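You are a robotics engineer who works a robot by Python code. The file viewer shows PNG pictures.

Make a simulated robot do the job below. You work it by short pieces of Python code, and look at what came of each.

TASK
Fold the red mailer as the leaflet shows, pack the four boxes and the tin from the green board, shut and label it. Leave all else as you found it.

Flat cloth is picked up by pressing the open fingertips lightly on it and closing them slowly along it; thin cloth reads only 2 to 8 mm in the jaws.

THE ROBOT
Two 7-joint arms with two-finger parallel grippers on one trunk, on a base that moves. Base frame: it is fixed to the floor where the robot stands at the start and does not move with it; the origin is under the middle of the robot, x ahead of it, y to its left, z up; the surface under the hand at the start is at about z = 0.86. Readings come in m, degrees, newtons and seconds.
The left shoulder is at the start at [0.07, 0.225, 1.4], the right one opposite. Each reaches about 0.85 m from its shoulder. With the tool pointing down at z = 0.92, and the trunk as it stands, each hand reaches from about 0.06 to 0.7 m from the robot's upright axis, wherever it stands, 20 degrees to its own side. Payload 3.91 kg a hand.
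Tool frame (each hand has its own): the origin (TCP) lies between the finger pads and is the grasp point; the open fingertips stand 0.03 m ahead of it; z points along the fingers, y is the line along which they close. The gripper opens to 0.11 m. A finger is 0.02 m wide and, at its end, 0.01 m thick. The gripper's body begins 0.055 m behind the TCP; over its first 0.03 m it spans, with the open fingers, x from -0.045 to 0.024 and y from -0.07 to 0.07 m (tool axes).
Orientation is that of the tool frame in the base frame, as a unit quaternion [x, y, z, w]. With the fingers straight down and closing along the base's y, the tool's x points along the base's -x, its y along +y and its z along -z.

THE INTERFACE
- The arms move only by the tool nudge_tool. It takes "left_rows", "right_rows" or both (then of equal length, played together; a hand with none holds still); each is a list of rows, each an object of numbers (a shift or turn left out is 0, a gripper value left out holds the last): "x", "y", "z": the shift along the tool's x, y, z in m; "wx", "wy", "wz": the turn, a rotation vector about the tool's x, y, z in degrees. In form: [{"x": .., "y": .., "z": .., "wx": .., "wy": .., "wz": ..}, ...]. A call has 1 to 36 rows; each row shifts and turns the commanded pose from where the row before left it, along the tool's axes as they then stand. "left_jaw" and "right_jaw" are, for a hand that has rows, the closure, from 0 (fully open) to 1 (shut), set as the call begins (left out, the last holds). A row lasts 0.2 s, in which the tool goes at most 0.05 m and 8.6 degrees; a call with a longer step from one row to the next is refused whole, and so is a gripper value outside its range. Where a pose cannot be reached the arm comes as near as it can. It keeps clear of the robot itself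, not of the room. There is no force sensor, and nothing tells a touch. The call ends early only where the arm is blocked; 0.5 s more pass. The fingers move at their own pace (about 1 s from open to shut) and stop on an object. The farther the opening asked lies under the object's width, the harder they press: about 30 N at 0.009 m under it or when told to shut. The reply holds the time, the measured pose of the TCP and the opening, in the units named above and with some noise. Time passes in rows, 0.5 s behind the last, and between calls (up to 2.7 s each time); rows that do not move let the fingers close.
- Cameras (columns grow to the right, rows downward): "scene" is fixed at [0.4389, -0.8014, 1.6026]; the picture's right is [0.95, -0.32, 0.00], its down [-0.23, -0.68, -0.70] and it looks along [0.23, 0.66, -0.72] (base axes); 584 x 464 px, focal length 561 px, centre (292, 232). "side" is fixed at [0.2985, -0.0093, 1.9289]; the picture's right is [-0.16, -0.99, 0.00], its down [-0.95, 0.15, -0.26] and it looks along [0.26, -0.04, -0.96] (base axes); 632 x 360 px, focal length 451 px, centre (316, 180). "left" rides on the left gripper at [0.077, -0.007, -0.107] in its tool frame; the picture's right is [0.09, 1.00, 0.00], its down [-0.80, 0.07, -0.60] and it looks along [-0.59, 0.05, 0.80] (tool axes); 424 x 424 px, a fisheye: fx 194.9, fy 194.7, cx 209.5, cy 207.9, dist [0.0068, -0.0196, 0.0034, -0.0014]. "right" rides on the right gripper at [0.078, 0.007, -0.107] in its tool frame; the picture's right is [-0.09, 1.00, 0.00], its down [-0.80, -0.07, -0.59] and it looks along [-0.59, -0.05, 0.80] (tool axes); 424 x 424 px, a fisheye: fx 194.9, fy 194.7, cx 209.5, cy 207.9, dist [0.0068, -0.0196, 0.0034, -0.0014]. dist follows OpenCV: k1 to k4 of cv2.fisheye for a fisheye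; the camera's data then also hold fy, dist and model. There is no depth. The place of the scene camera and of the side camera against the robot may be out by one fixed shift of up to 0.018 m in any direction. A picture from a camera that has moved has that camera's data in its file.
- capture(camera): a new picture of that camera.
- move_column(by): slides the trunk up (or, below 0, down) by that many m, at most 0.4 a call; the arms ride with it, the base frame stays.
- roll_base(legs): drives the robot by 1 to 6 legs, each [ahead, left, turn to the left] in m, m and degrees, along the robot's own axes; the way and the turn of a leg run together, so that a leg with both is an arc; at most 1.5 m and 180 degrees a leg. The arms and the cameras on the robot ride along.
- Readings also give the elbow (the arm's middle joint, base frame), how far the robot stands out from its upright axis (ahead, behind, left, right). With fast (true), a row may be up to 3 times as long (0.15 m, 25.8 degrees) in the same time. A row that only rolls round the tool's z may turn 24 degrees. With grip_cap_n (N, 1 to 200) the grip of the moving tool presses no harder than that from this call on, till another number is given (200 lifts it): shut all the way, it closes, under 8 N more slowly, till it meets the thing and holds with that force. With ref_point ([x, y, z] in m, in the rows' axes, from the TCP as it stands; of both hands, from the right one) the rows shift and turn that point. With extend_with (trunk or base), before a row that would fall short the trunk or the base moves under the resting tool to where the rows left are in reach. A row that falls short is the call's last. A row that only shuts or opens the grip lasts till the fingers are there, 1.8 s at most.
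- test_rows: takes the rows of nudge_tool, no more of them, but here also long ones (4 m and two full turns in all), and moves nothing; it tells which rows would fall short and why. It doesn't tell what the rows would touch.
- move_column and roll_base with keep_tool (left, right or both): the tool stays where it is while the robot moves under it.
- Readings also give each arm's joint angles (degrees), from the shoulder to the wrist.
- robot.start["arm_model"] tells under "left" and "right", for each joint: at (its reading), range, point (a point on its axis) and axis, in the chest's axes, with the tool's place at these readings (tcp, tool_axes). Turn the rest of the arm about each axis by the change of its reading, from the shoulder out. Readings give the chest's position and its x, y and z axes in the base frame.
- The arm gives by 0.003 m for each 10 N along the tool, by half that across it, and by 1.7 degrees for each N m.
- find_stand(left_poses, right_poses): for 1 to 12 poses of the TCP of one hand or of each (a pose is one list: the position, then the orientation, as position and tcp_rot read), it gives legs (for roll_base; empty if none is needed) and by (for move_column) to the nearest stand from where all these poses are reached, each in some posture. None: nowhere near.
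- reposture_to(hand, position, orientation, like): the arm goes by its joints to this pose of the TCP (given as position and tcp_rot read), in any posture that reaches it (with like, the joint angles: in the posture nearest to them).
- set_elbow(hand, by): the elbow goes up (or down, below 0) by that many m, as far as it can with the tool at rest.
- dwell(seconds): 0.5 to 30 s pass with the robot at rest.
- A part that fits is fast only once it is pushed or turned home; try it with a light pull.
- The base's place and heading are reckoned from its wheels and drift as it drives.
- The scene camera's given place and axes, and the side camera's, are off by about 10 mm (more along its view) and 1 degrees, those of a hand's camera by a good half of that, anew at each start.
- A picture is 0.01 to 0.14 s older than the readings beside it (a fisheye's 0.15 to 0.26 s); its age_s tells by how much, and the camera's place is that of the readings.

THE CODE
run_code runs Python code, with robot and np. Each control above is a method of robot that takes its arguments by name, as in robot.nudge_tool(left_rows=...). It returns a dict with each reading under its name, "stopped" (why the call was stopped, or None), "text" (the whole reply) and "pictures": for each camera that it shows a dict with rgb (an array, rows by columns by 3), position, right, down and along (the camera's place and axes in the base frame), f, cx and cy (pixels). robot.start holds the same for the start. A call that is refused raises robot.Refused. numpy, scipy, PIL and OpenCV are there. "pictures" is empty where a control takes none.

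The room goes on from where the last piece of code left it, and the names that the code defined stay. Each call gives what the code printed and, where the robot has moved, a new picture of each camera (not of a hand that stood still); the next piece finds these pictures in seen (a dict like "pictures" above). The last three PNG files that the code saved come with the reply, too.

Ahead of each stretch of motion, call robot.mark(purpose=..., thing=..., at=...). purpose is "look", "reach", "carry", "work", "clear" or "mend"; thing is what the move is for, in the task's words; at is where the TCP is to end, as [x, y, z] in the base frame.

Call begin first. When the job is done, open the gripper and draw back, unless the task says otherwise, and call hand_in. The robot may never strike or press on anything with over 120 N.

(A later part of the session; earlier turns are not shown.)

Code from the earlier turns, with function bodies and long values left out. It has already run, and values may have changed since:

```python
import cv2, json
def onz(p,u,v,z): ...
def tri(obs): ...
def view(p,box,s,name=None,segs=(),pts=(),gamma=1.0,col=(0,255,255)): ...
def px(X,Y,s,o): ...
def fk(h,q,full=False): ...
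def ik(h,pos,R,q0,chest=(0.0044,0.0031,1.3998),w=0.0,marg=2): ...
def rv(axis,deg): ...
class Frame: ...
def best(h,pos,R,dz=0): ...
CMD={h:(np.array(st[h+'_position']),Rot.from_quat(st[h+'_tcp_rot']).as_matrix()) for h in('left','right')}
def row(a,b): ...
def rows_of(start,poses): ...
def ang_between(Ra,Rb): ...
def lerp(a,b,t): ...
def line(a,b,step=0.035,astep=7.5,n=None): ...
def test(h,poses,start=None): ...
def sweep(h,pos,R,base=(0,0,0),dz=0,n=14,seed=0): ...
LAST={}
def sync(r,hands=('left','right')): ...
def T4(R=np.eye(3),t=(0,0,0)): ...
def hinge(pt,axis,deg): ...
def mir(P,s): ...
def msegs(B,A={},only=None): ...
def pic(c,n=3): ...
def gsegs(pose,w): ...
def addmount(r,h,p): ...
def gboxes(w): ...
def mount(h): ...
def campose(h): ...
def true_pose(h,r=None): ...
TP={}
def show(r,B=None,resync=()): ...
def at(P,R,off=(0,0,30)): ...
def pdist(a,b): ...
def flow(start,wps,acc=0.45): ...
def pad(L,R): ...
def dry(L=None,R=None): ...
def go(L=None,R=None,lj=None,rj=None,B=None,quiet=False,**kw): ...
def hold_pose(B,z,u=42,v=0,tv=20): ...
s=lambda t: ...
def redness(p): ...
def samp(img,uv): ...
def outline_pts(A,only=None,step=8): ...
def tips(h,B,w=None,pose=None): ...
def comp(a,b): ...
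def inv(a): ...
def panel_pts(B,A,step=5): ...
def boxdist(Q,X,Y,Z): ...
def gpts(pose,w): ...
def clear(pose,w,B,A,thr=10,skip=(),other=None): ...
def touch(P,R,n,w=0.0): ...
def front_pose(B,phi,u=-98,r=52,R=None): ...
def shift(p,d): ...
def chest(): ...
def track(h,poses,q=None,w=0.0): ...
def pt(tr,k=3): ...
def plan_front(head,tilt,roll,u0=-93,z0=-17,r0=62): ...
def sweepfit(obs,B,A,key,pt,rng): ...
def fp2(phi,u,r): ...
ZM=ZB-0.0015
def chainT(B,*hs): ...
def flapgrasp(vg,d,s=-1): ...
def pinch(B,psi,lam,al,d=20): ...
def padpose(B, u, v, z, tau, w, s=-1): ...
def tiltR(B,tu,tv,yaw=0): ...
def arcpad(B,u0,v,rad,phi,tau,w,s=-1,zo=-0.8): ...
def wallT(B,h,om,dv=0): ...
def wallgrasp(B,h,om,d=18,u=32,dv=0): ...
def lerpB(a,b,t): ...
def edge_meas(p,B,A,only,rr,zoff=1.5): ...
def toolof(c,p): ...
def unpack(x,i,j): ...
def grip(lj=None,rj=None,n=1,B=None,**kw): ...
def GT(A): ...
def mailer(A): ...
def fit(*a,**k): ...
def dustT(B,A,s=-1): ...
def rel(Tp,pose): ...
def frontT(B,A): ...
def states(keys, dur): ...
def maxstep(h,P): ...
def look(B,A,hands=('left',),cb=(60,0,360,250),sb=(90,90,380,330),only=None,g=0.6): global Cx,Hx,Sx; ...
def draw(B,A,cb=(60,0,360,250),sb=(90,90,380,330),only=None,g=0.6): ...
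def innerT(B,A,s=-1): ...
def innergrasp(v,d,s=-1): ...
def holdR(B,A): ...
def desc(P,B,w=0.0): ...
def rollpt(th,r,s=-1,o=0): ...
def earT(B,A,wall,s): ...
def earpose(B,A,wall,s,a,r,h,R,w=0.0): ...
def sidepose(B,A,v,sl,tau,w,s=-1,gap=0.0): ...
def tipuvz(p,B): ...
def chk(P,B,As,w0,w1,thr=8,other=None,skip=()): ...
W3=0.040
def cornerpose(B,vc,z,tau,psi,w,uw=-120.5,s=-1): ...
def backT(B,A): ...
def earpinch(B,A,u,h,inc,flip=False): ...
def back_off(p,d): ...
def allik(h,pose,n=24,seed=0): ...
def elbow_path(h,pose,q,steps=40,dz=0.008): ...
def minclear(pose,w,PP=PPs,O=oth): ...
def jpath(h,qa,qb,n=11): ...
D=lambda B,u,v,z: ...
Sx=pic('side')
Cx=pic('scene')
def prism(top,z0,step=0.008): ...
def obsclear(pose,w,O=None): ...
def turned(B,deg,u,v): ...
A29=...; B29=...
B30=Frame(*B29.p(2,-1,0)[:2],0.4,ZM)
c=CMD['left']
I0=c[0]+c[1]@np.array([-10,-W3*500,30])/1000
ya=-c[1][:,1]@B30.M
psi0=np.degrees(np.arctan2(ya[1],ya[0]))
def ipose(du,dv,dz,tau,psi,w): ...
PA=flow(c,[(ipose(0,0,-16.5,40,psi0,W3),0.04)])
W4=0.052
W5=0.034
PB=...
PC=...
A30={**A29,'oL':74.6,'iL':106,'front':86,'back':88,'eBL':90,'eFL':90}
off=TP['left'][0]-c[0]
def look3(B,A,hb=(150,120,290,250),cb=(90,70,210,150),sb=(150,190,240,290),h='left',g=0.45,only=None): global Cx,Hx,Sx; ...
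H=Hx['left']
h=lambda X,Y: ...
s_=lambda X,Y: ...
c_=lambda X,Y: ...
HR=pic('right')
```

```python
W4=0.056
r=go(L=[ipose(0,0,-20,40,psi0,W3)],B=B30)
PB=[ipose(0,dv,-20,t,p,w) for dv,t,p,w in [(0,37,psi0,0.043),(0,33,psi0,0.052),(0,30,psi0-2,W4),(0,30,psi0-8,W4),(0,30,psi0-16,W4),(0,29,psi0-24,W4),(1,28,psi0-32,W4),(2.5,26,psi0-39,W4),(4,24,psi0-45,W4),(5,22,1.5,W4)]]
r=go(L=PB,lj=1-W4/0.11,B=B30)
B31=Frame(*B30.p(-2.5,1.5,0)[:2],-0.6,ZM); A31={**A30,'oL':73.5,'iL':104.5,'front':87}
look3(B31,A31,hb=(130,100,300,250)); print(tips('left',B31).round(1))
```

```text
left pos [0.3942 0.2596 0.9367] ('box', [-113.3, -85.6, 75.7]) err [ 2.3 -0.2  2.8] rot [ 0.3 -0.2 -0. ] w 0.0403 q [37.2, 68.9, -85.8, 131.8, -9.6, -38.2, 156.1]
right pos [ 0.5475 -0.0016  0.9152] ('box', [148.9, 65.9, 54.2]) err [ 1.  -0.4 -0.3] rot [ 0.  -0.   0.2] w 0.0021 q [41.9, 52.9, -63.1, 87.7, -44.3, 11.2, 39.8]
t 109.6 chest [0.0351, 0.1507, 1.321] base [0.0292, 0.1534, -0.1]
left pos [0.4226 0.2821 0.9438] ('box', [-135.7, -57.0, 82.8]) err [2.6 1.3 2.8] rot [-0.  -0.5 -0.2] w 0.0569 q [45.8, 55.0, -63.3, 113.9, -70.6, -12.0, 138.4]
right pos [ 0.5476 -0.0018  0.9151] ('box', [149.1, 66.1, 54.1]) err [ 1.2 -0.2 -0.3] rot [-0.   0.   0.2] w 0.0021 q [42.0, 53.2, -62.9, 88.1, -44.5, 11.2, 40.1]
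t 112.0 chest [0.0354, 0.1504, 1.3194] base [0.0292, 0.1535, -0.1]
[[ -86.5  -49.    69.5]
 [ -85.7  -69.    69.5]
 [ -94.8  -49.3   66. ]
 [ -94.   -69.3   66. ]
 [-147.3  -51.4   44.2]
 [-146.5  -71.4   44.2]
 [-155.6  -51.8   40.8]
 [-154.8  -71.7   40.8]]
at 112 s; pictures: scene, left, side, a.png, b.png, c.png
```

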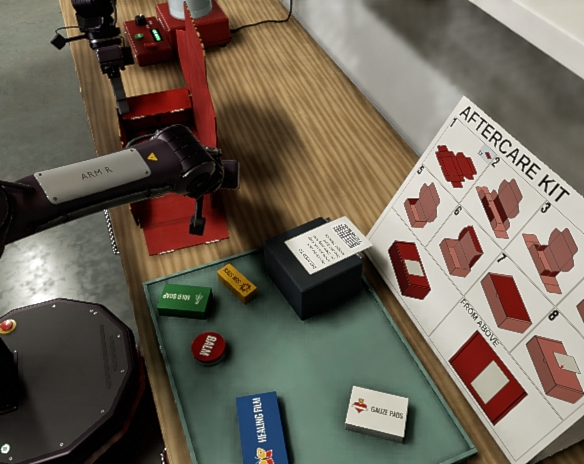

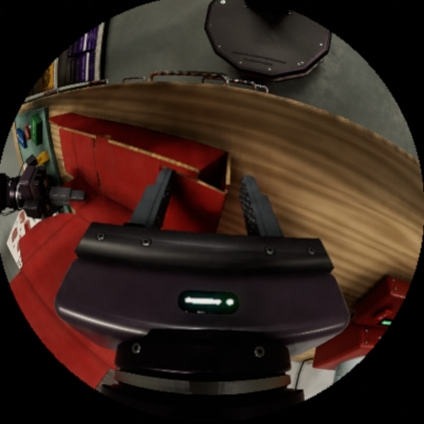

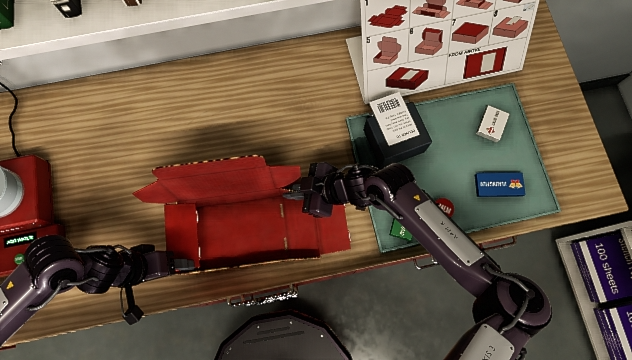

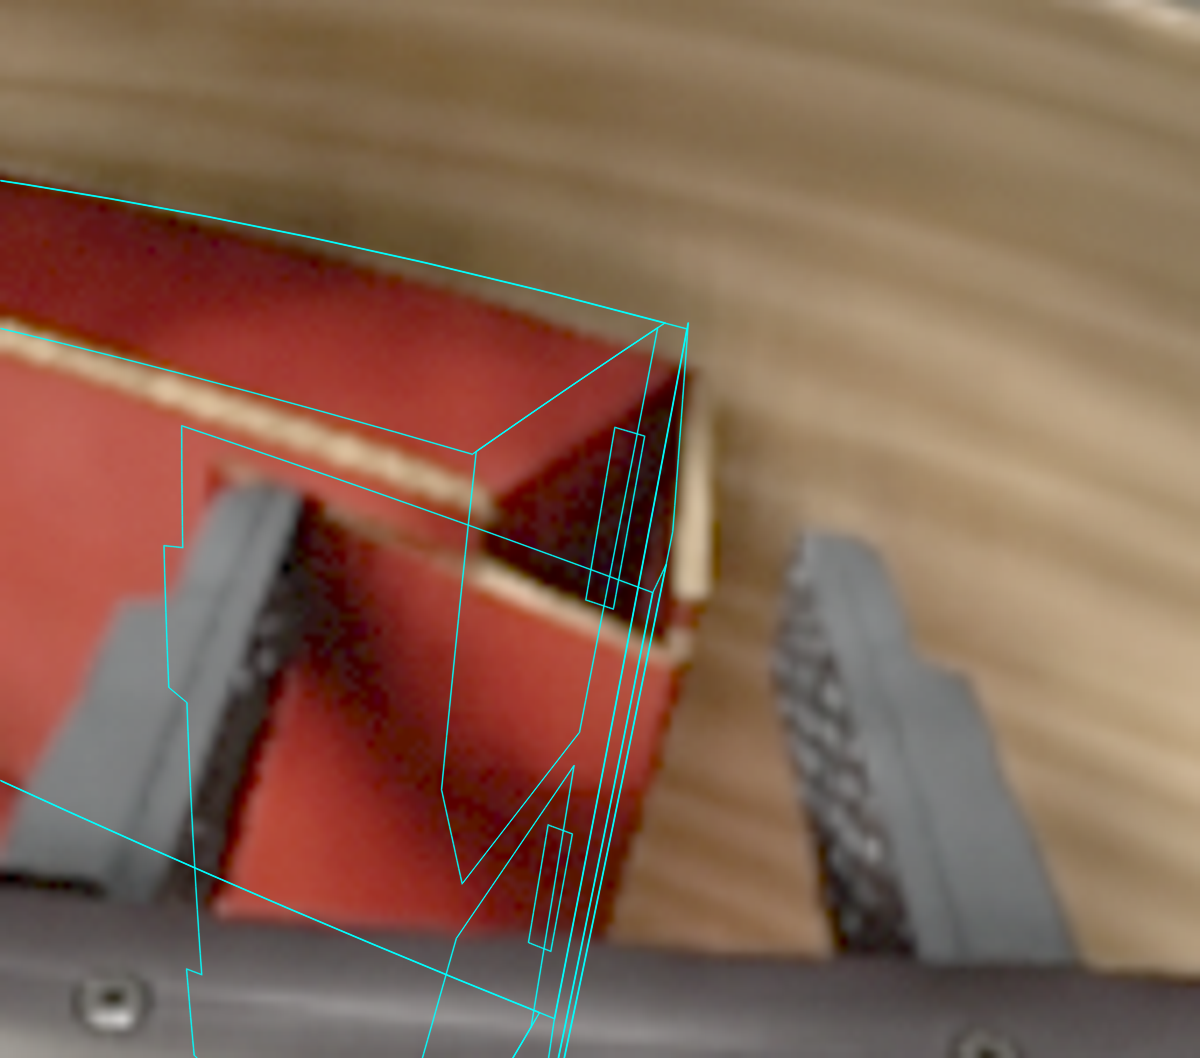

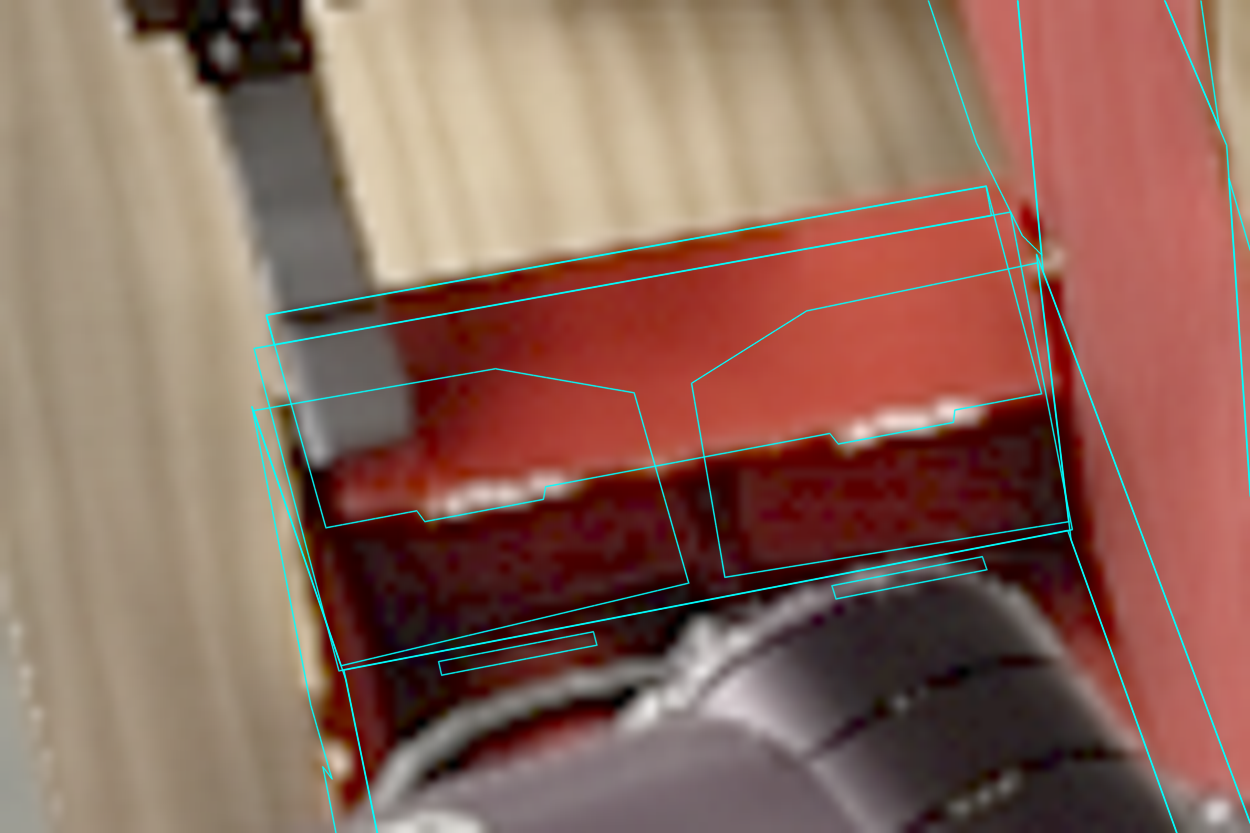

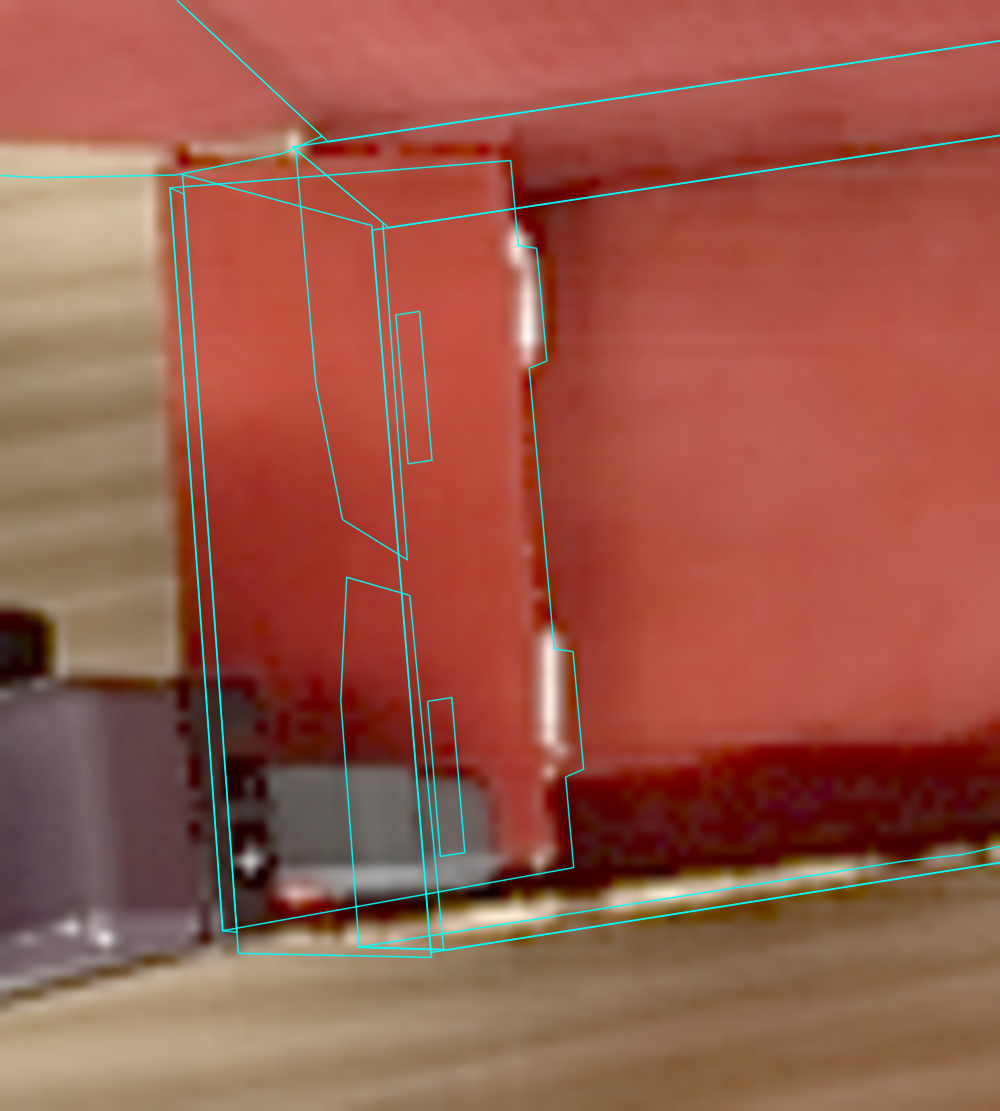

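```python
B32=turned(B31,-1.2,114.5,76); BIAS=np.array([2.0,0.5,1.3])
print(tips('left',B32).round(1)[[2,3,4,5]])
def contact_z(o,u):
    o=np.radians(o); u2=-118-75*np.cos(o)+1.1; z2=75*np.sin(o)
    b=0.3
    for _ in range(30): b=np.arctan((z2-1.5/np.cos(b)-66.2)/(-113-u2))
    return z2-(u-u2)*np.tan(b)+1.5/np.cos(b),np.degrees(b)
def rollpose(B,ui,v,tau,w,extra=0.4,zi=None):
    z=55.
    for _ in range(20):
        uo=ui-w*1000*np.cos(np.radians(tau)); zo=z-w*1000*np.sin(np.radians(tau)); o=max(73.5,min(90,90-np.degrees(np.arctan2(-uo-119.5,zo))))
        z=0.5*z+0.5*((contact_z(o,ui)[0]+extra) if zi is None else zi)
    print('inner',round(ui,1),round(z,1),'outer',round(uo,1),round(zo,1),'o',round(o,1),'beta',round(contact_z(o,ui)[1]))
    return at(B.p(ui-BIAS[0],v-BIAS[1],z-BIAS[2]),B.R(0,tau),(0,-w*500,30))
V4=-63; W5=0.039
PC=[rollpose(B32,ui,V4,t,w) for ui,t,w in [(-92,21.5,0.053),(-92,21,0.044),(-91.5,20,W5),(-90,19,W5),(-88,18,W5),(-86.5,17,W5),(-85.5,16,W5)]]
print(maxstep('left',PC)); t=dry(L=PC); print(t)
if 'every row' in t:
    r=go(L=PC,lj=1-W5/0.11,B=B32)
    A32={**A31,'oL':85,'iL':117}
    look3(B32,A32,hb=(130,100,300,250)); print(tips('left',B32).round(1)[[2,3,4,5]])
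```

```text
[[ -92.1  -53.7   66. ]
 [ -90.9  -73.6   66. ]
 [-144.6  -56.9   44.2]
 [-143.3  -76.8   44.2]]
inner -92 66.1 outer -141.3 46.7 o 73.5 beta 9
inner -92 65.5 outer -133.1 49.8 o 74.7 beta 11
inner -91.5 62.1 outer -128.1 48.8 o 79.9 beta 20
inner -90 60.4 outer -126.9 47.7 o 81.2 beta 22
inner -88 57.4 outer -125.1 45.4 o 83.0 beta 27
inner -86.5 54.5 outer -123.8 43.1 o 84.3 beta 31
inner -85.5 52.1 outer -123.0 41.3 o 85.2 beta 33
(np.float64(0.005), np.float64(3.7))
every row is in reach
left pos [0.4256 0.2664 0.9453] ('box', [-113.6, -62.5, 84.3]) err [ 0.9  1.  10.1] rot [ 0.2 -0.2 -0.1] w 0.045 q [55.8, 48.5, -72.2, 111.7, -75.6, -14.6, 143.0]
right pos [ 0.5476 -0.0016  0.916 ] ('box', [150.4, 67.9, 55.0]) err [ 0.9 -0.3  0.6] rot [ 1.  -0.   0.2] w 0.0021 q [41.7, 53.4, -62.8, 88.6, -43.7, 11.0, 39.7]
t 113.7 chest [0.0326, 0.1502, 1.317] base [0.0292, 0.1535, -0.1]
[[ -83.6  -52.5   61.8]
 [ -83.7  -72.5   61.8]
 [-126.8  -52.3   49.3]
 [-126.9  -72.3   49.2]]
at 114 s; pictures: scene, left, side, a.png, b.png, c.png
```

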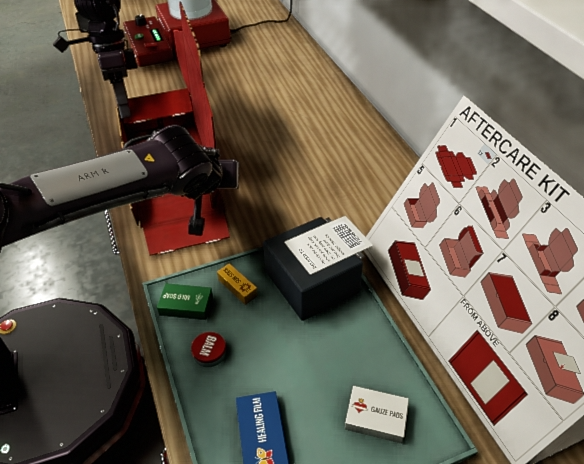

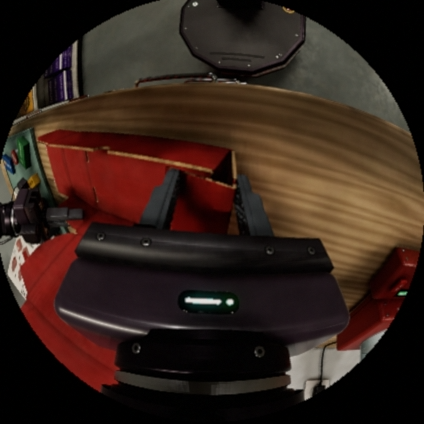

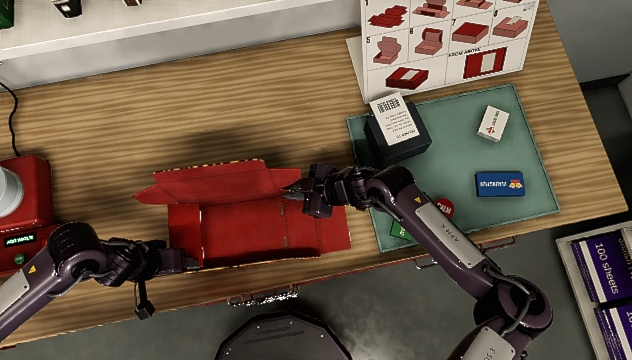

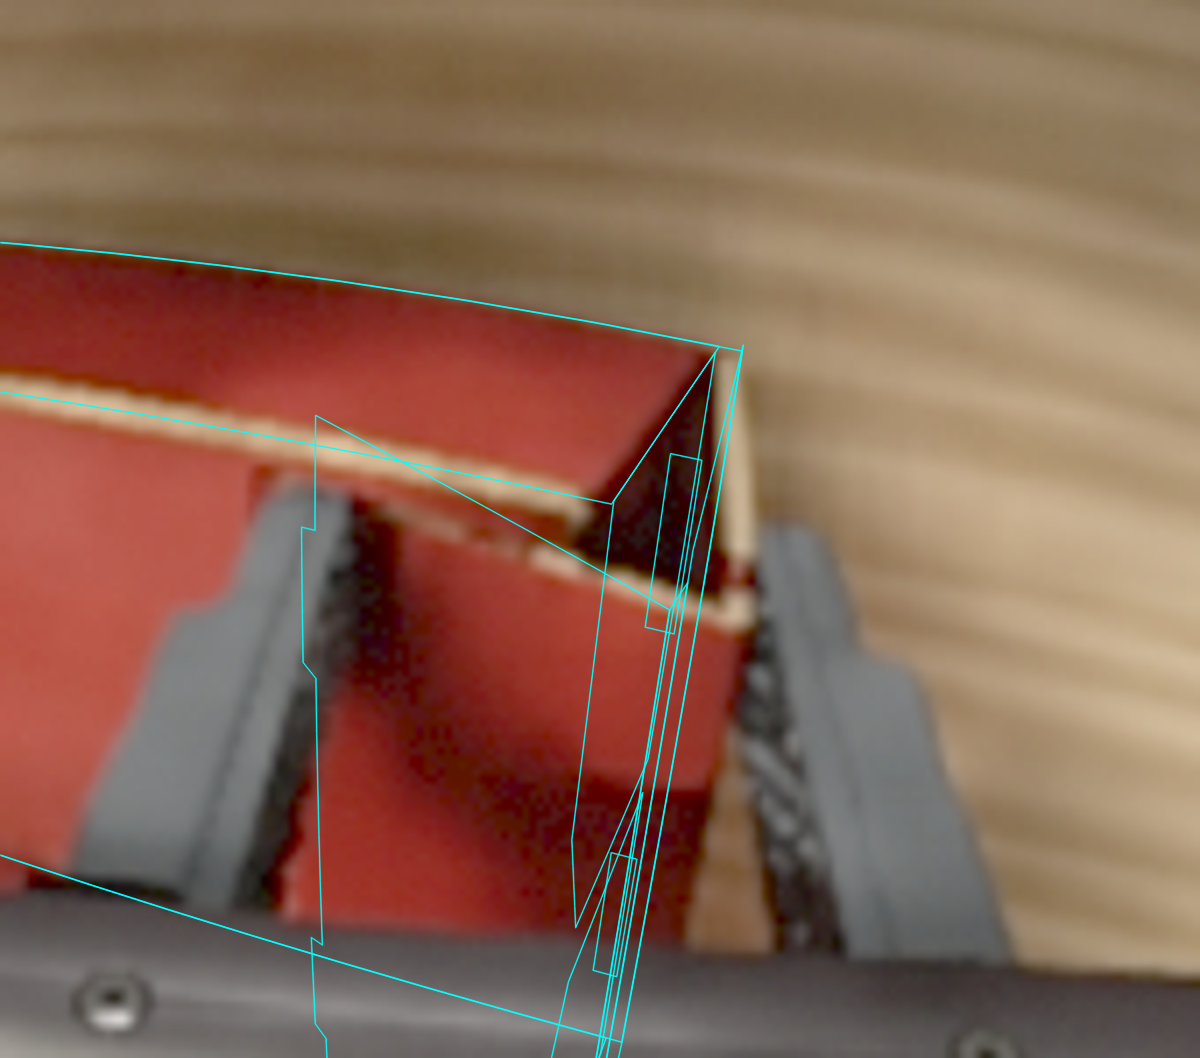

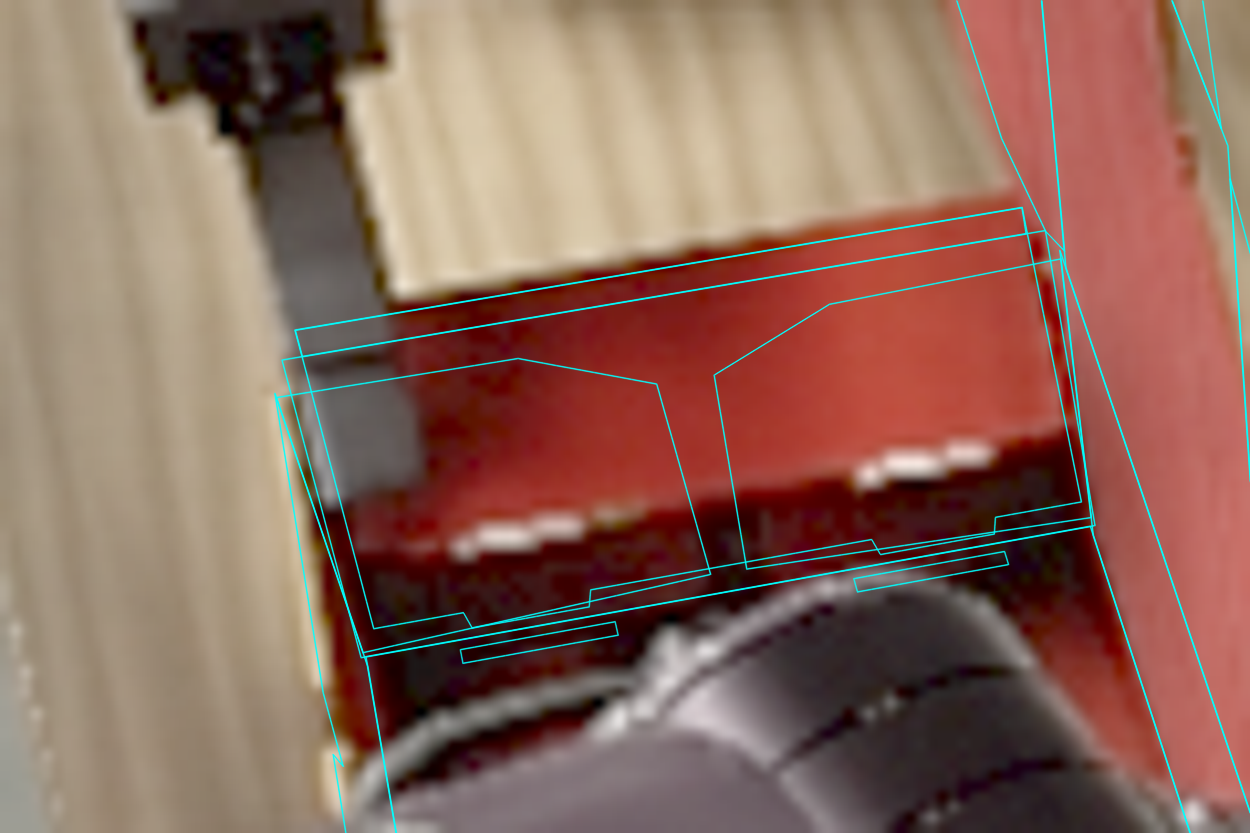

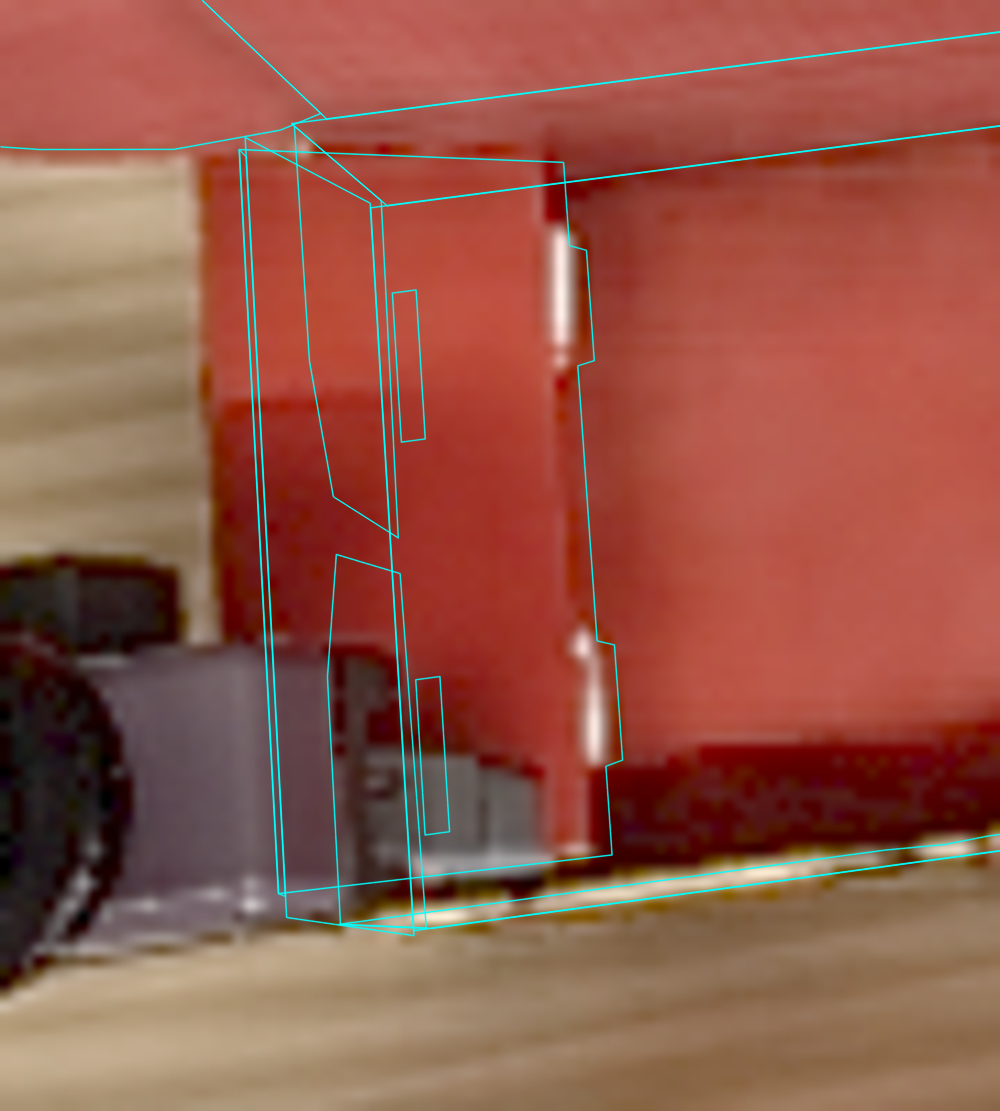

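```python
HR=pic('right',8); Cx=pic('scene',8)
A33={**A31,'oL':80,'iL':104,'back':90}
def stretch(p,box,s,lo,hi,name,segs=()):
    q=dict(p); g=cv2.GaussianBlur(p['rgb'].astype(np.float32),(0,0),0.6); q['rgb']=np.clip((g-lo)/(hi-lo)*255,0,255).astype(np.uint8); return view(q,box,s,name,segs,gamma=0.7)
stretch(HR,(235,165,355,245),10,0,45,'a.png',msegs(B32,A33,['eBL','eFL','base'])); stretch(Cx,(110,85,210,145),12,0,50,'b.png',msegs(B32,A33,['eBL','eFL','base'])); stretch(Cx,(110,85,210,145),12,0,50,'c.png')
H=Hx['left']
h=lambda X,Y:(H,)+px(X,Y,1200/170,(130,100)); s_=lambda X,Y:(Sx,)+px(X,Y,1000/90,(150,190)); c_=lambda X,Y:(Cx,)+px(X,Y,1250/120,(90,70))
for n,o in [('free front',[h(250,468),s_(590,848),c_(360,553)]),('free back',[s_(545,155),c_(1062,428)]),('hinge back',[s_(198,155),c_(1018,190)])]:
    X,e=tri(o); print(n,np.round(B32.inv(X),1),e)
print('wall top corner',np.round(B32.inv(onz(*h(588,512),ZM+0.067)),1),'hinge front',np.round(B32.inv(onz(*h(752,625),ZM+0.0745)),1),'outer base corner',np.round(B32.inv(onz(*h(735,350),ZM)),1))
```

```text
free front [-67.6 -70.   57.7] [array([0.4, 0.2]), array([ 0.1, -0.3]), array([-0.4,  0. ])]
free back [-67.5  68.5  57.8] [array([-0.1, -0.2]), array([-0.2,  0.1])]
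hinge back [-131.8   73.4   73.6] [array([-0. , -0.1]), array([-0.1,  0. ])]
wall top corner [-112.2  -78.    67. ] hinge front [-132.   -73.3   74.5] outer base corner [-117.   -75.9    0. ]
at 114 s; pictures: a.png, b.png, c.png
```

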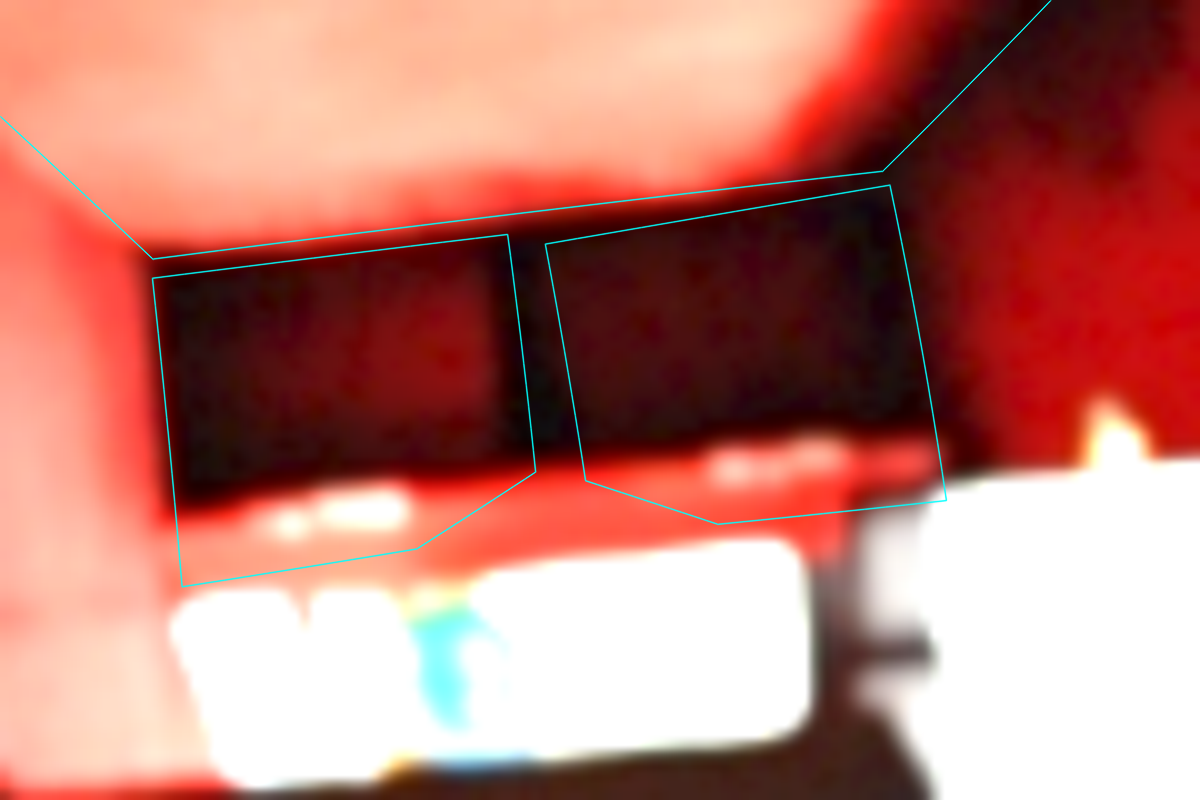

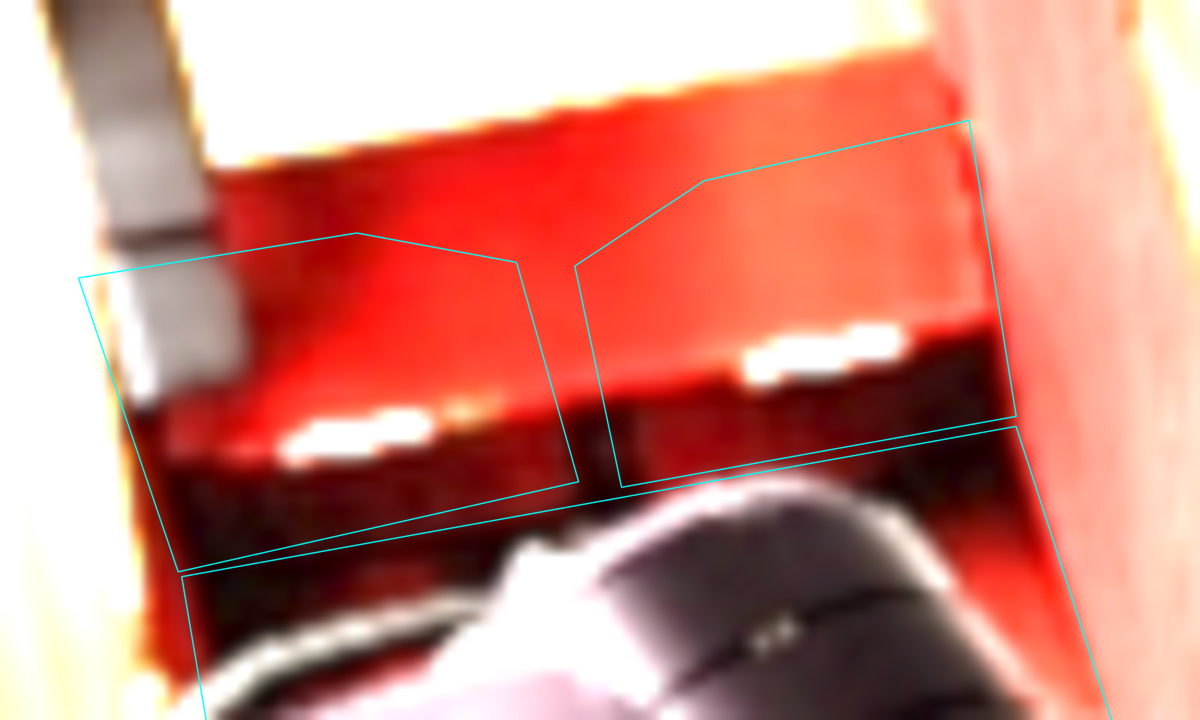

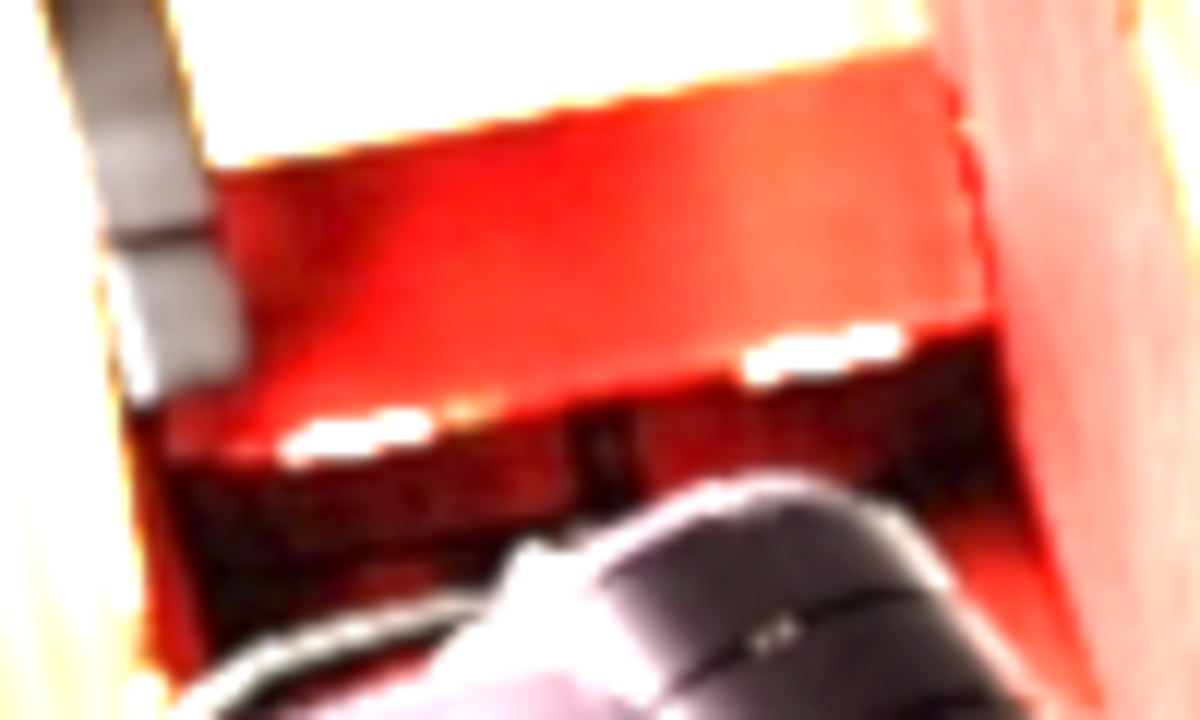

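```python
import inspect
Sx=pic('side');Cx=pic('scene');Hl=pic('left');Hr=pic('right')
view(Hl,(60,60,360,360),4,'a.png',[],gamma=0.5); view(Cx,(60,20,360,220),4,'b.png',[],gamma=0.6); view(Sx,(130,120,330,330),5,'c.png',[],gamma=0.6)
show(LAST['r'],B32)
print(A33, B32.o, B32.ang)
```

```text
left pos [0.4256 0.2664 0.9453] ('box', [-113.6, -62.5, 84.3]) err [ 0.9  1.  10.1] rot [ 0.2 -0.2 -0.1] w 0.045 q [55.8, 48.5, -72.2, 111.7, -75.6, -14.6, 143.0]
right pos [ 0.5476 -0.0016  0.916 ] ('box', [150.4, 67.9, 55.0]) err [ 1.  -0.3  0.5] rot [ 1.  -0.   0.2] w 0.0021 q [41.7, 53.4, -62.8, 88.6, -43.7, 11.0, 39.7]
t 113.7 chest [0.0326, 0.1502, 1.317] base [0.0292, 0.1535, -0.1]
{'back': 90, 'dL': np.float64(16.159052876811153), 'dR': np.float64(-0.5100149959435881), 'eBL': 90, 'eBR': 20, 'eFL': 90, 'front': 87, 'h': 0, 'iL': 104, 'lid': np.float64(-1.3001129107762408), 'oL': 80, 'pitch': 0.0, 'rL': 10, 'sl': 23.0, 'tau': 44.99999999999999, 'tuck': np.float64(3.8931228183652618), 'v': -22.0} [0.48444273 0.1508616  0.861     ] -1.7999999999999998
at 114 s; pictures: a.png, b.png, c.png
```

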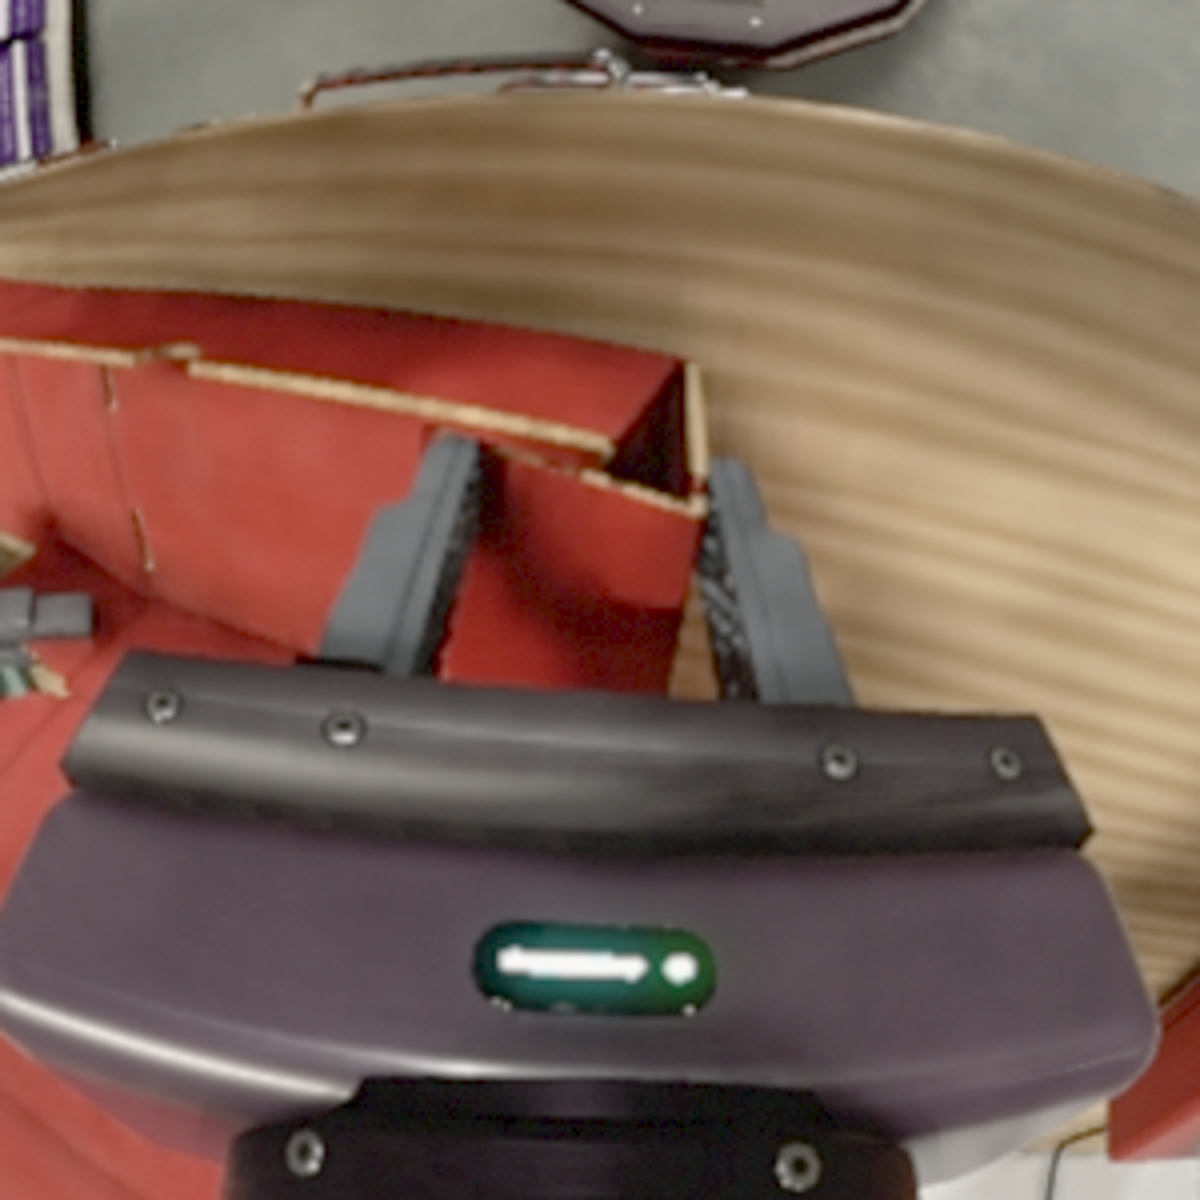

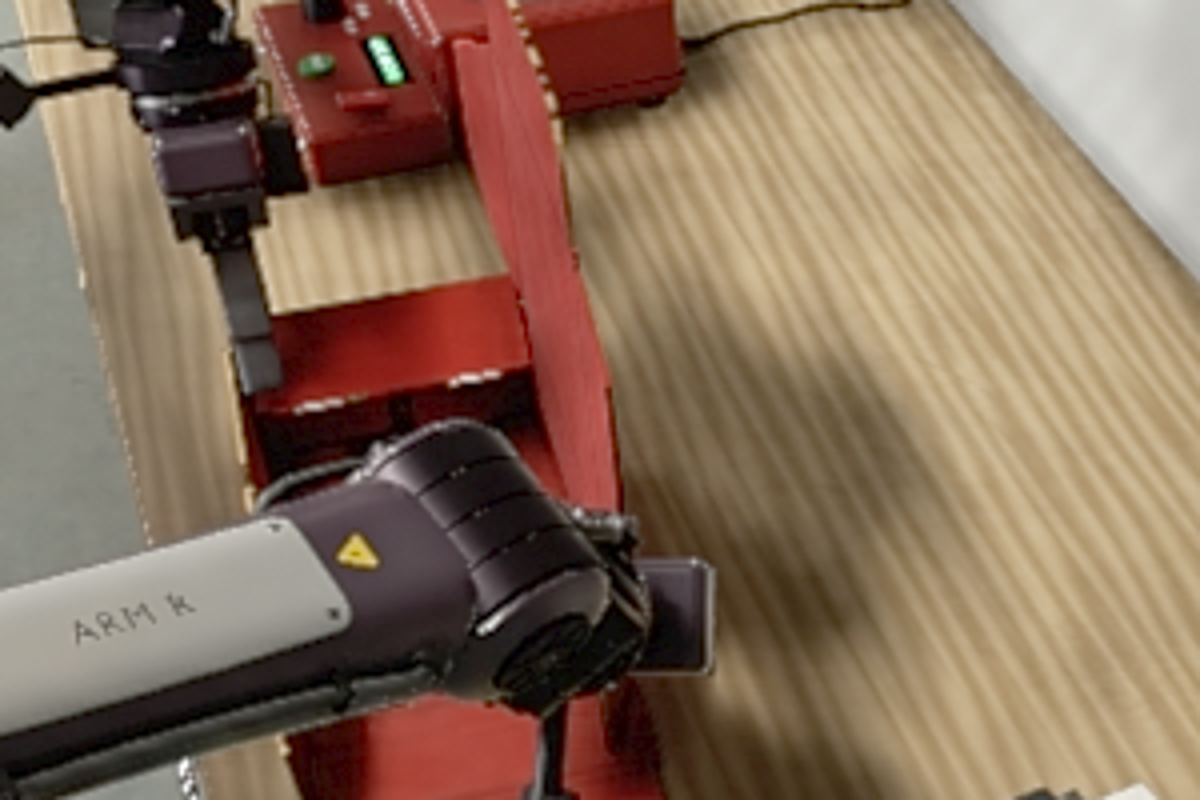

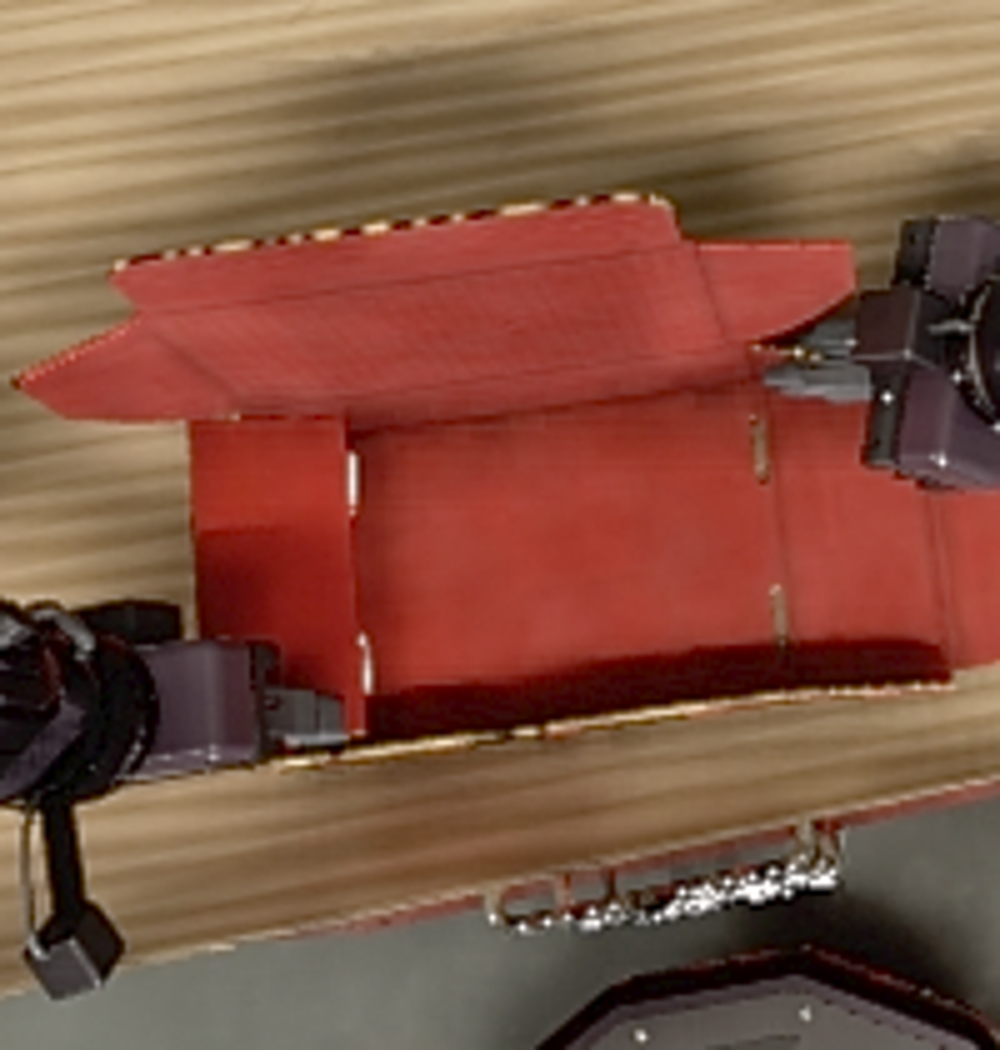

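```python
P1=rollpose(B32,-84.5,-63,16,0.039,zi=62.5)
print(B32.inv(P1[0])-B32.inv(CMD['left'][0]))
robot.mark(purpose='mend',thing="the mailer's left inner wall",at=P1[0].round(4).tolist())
r=go(L=[P1,P1],B=B32)
print(tips('left',B32,r['left_gripper_width']))
Sx=pic('side');Cx=pic('scene');Hl=pic('left')
view(Hl,(130,120,280,270),8,'a.png',[],gamma=0.45); view(Cx,(105,75,205,150),12,'b.png',[],gamma=0.45); view(Sx,(150,185,240,290),10,'c.png',[],gamma=0.5)
```

```text
inner -84.5 62.5 outer -122.0 51.8 o 87.2 beta 42
[1.00000000e+00 4.26325641e-14 1.04458264e+01]
left pos [0.425  0.2651 0.9457] ('box', [-112.3, -63.0, 84.7]) err [1.2 0.5 0. ] rot [-0.1 -0.3  0.2] w 0.0446 q [56.7, 48.8, -73.6, 112.3, -74.8, -14.3, 144.0]
right pos [ 0.5493 -0.001   0.914 ] ('box', [149.8, 69.6, 53.0]) err [ 0.4  1.5 -1.5] rot [0.9 0.2 0.1] w 0.0022 q [41.4, 53.5, -62.8, 88.4, -43.4, 11.4, 39.4]
t 114.2 chest [0.0361, 0.1514, 1.32] base [0.0293, 0.1534, -0.1]
[[ -73.90041004  -52.91559514   64.69689307]
 [ -73.84292678  -72.91549795   64.72105189]
 [ -82.5379045   -52.94347503   62.16847221]
 [ -82.48042125  -72.94337783   62.19263104]
 [-125.3414882   -53.08163534   49.63874219]
 [-125.28400495  -73.08153814   49.66290102]
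 [-133.97898267  -53.10951522   47.11032133]
 [-133.92149942  -73.10941802   47.13448016]]
at 114 s; pictures: scene, side, a.png, b.png, c.png
```

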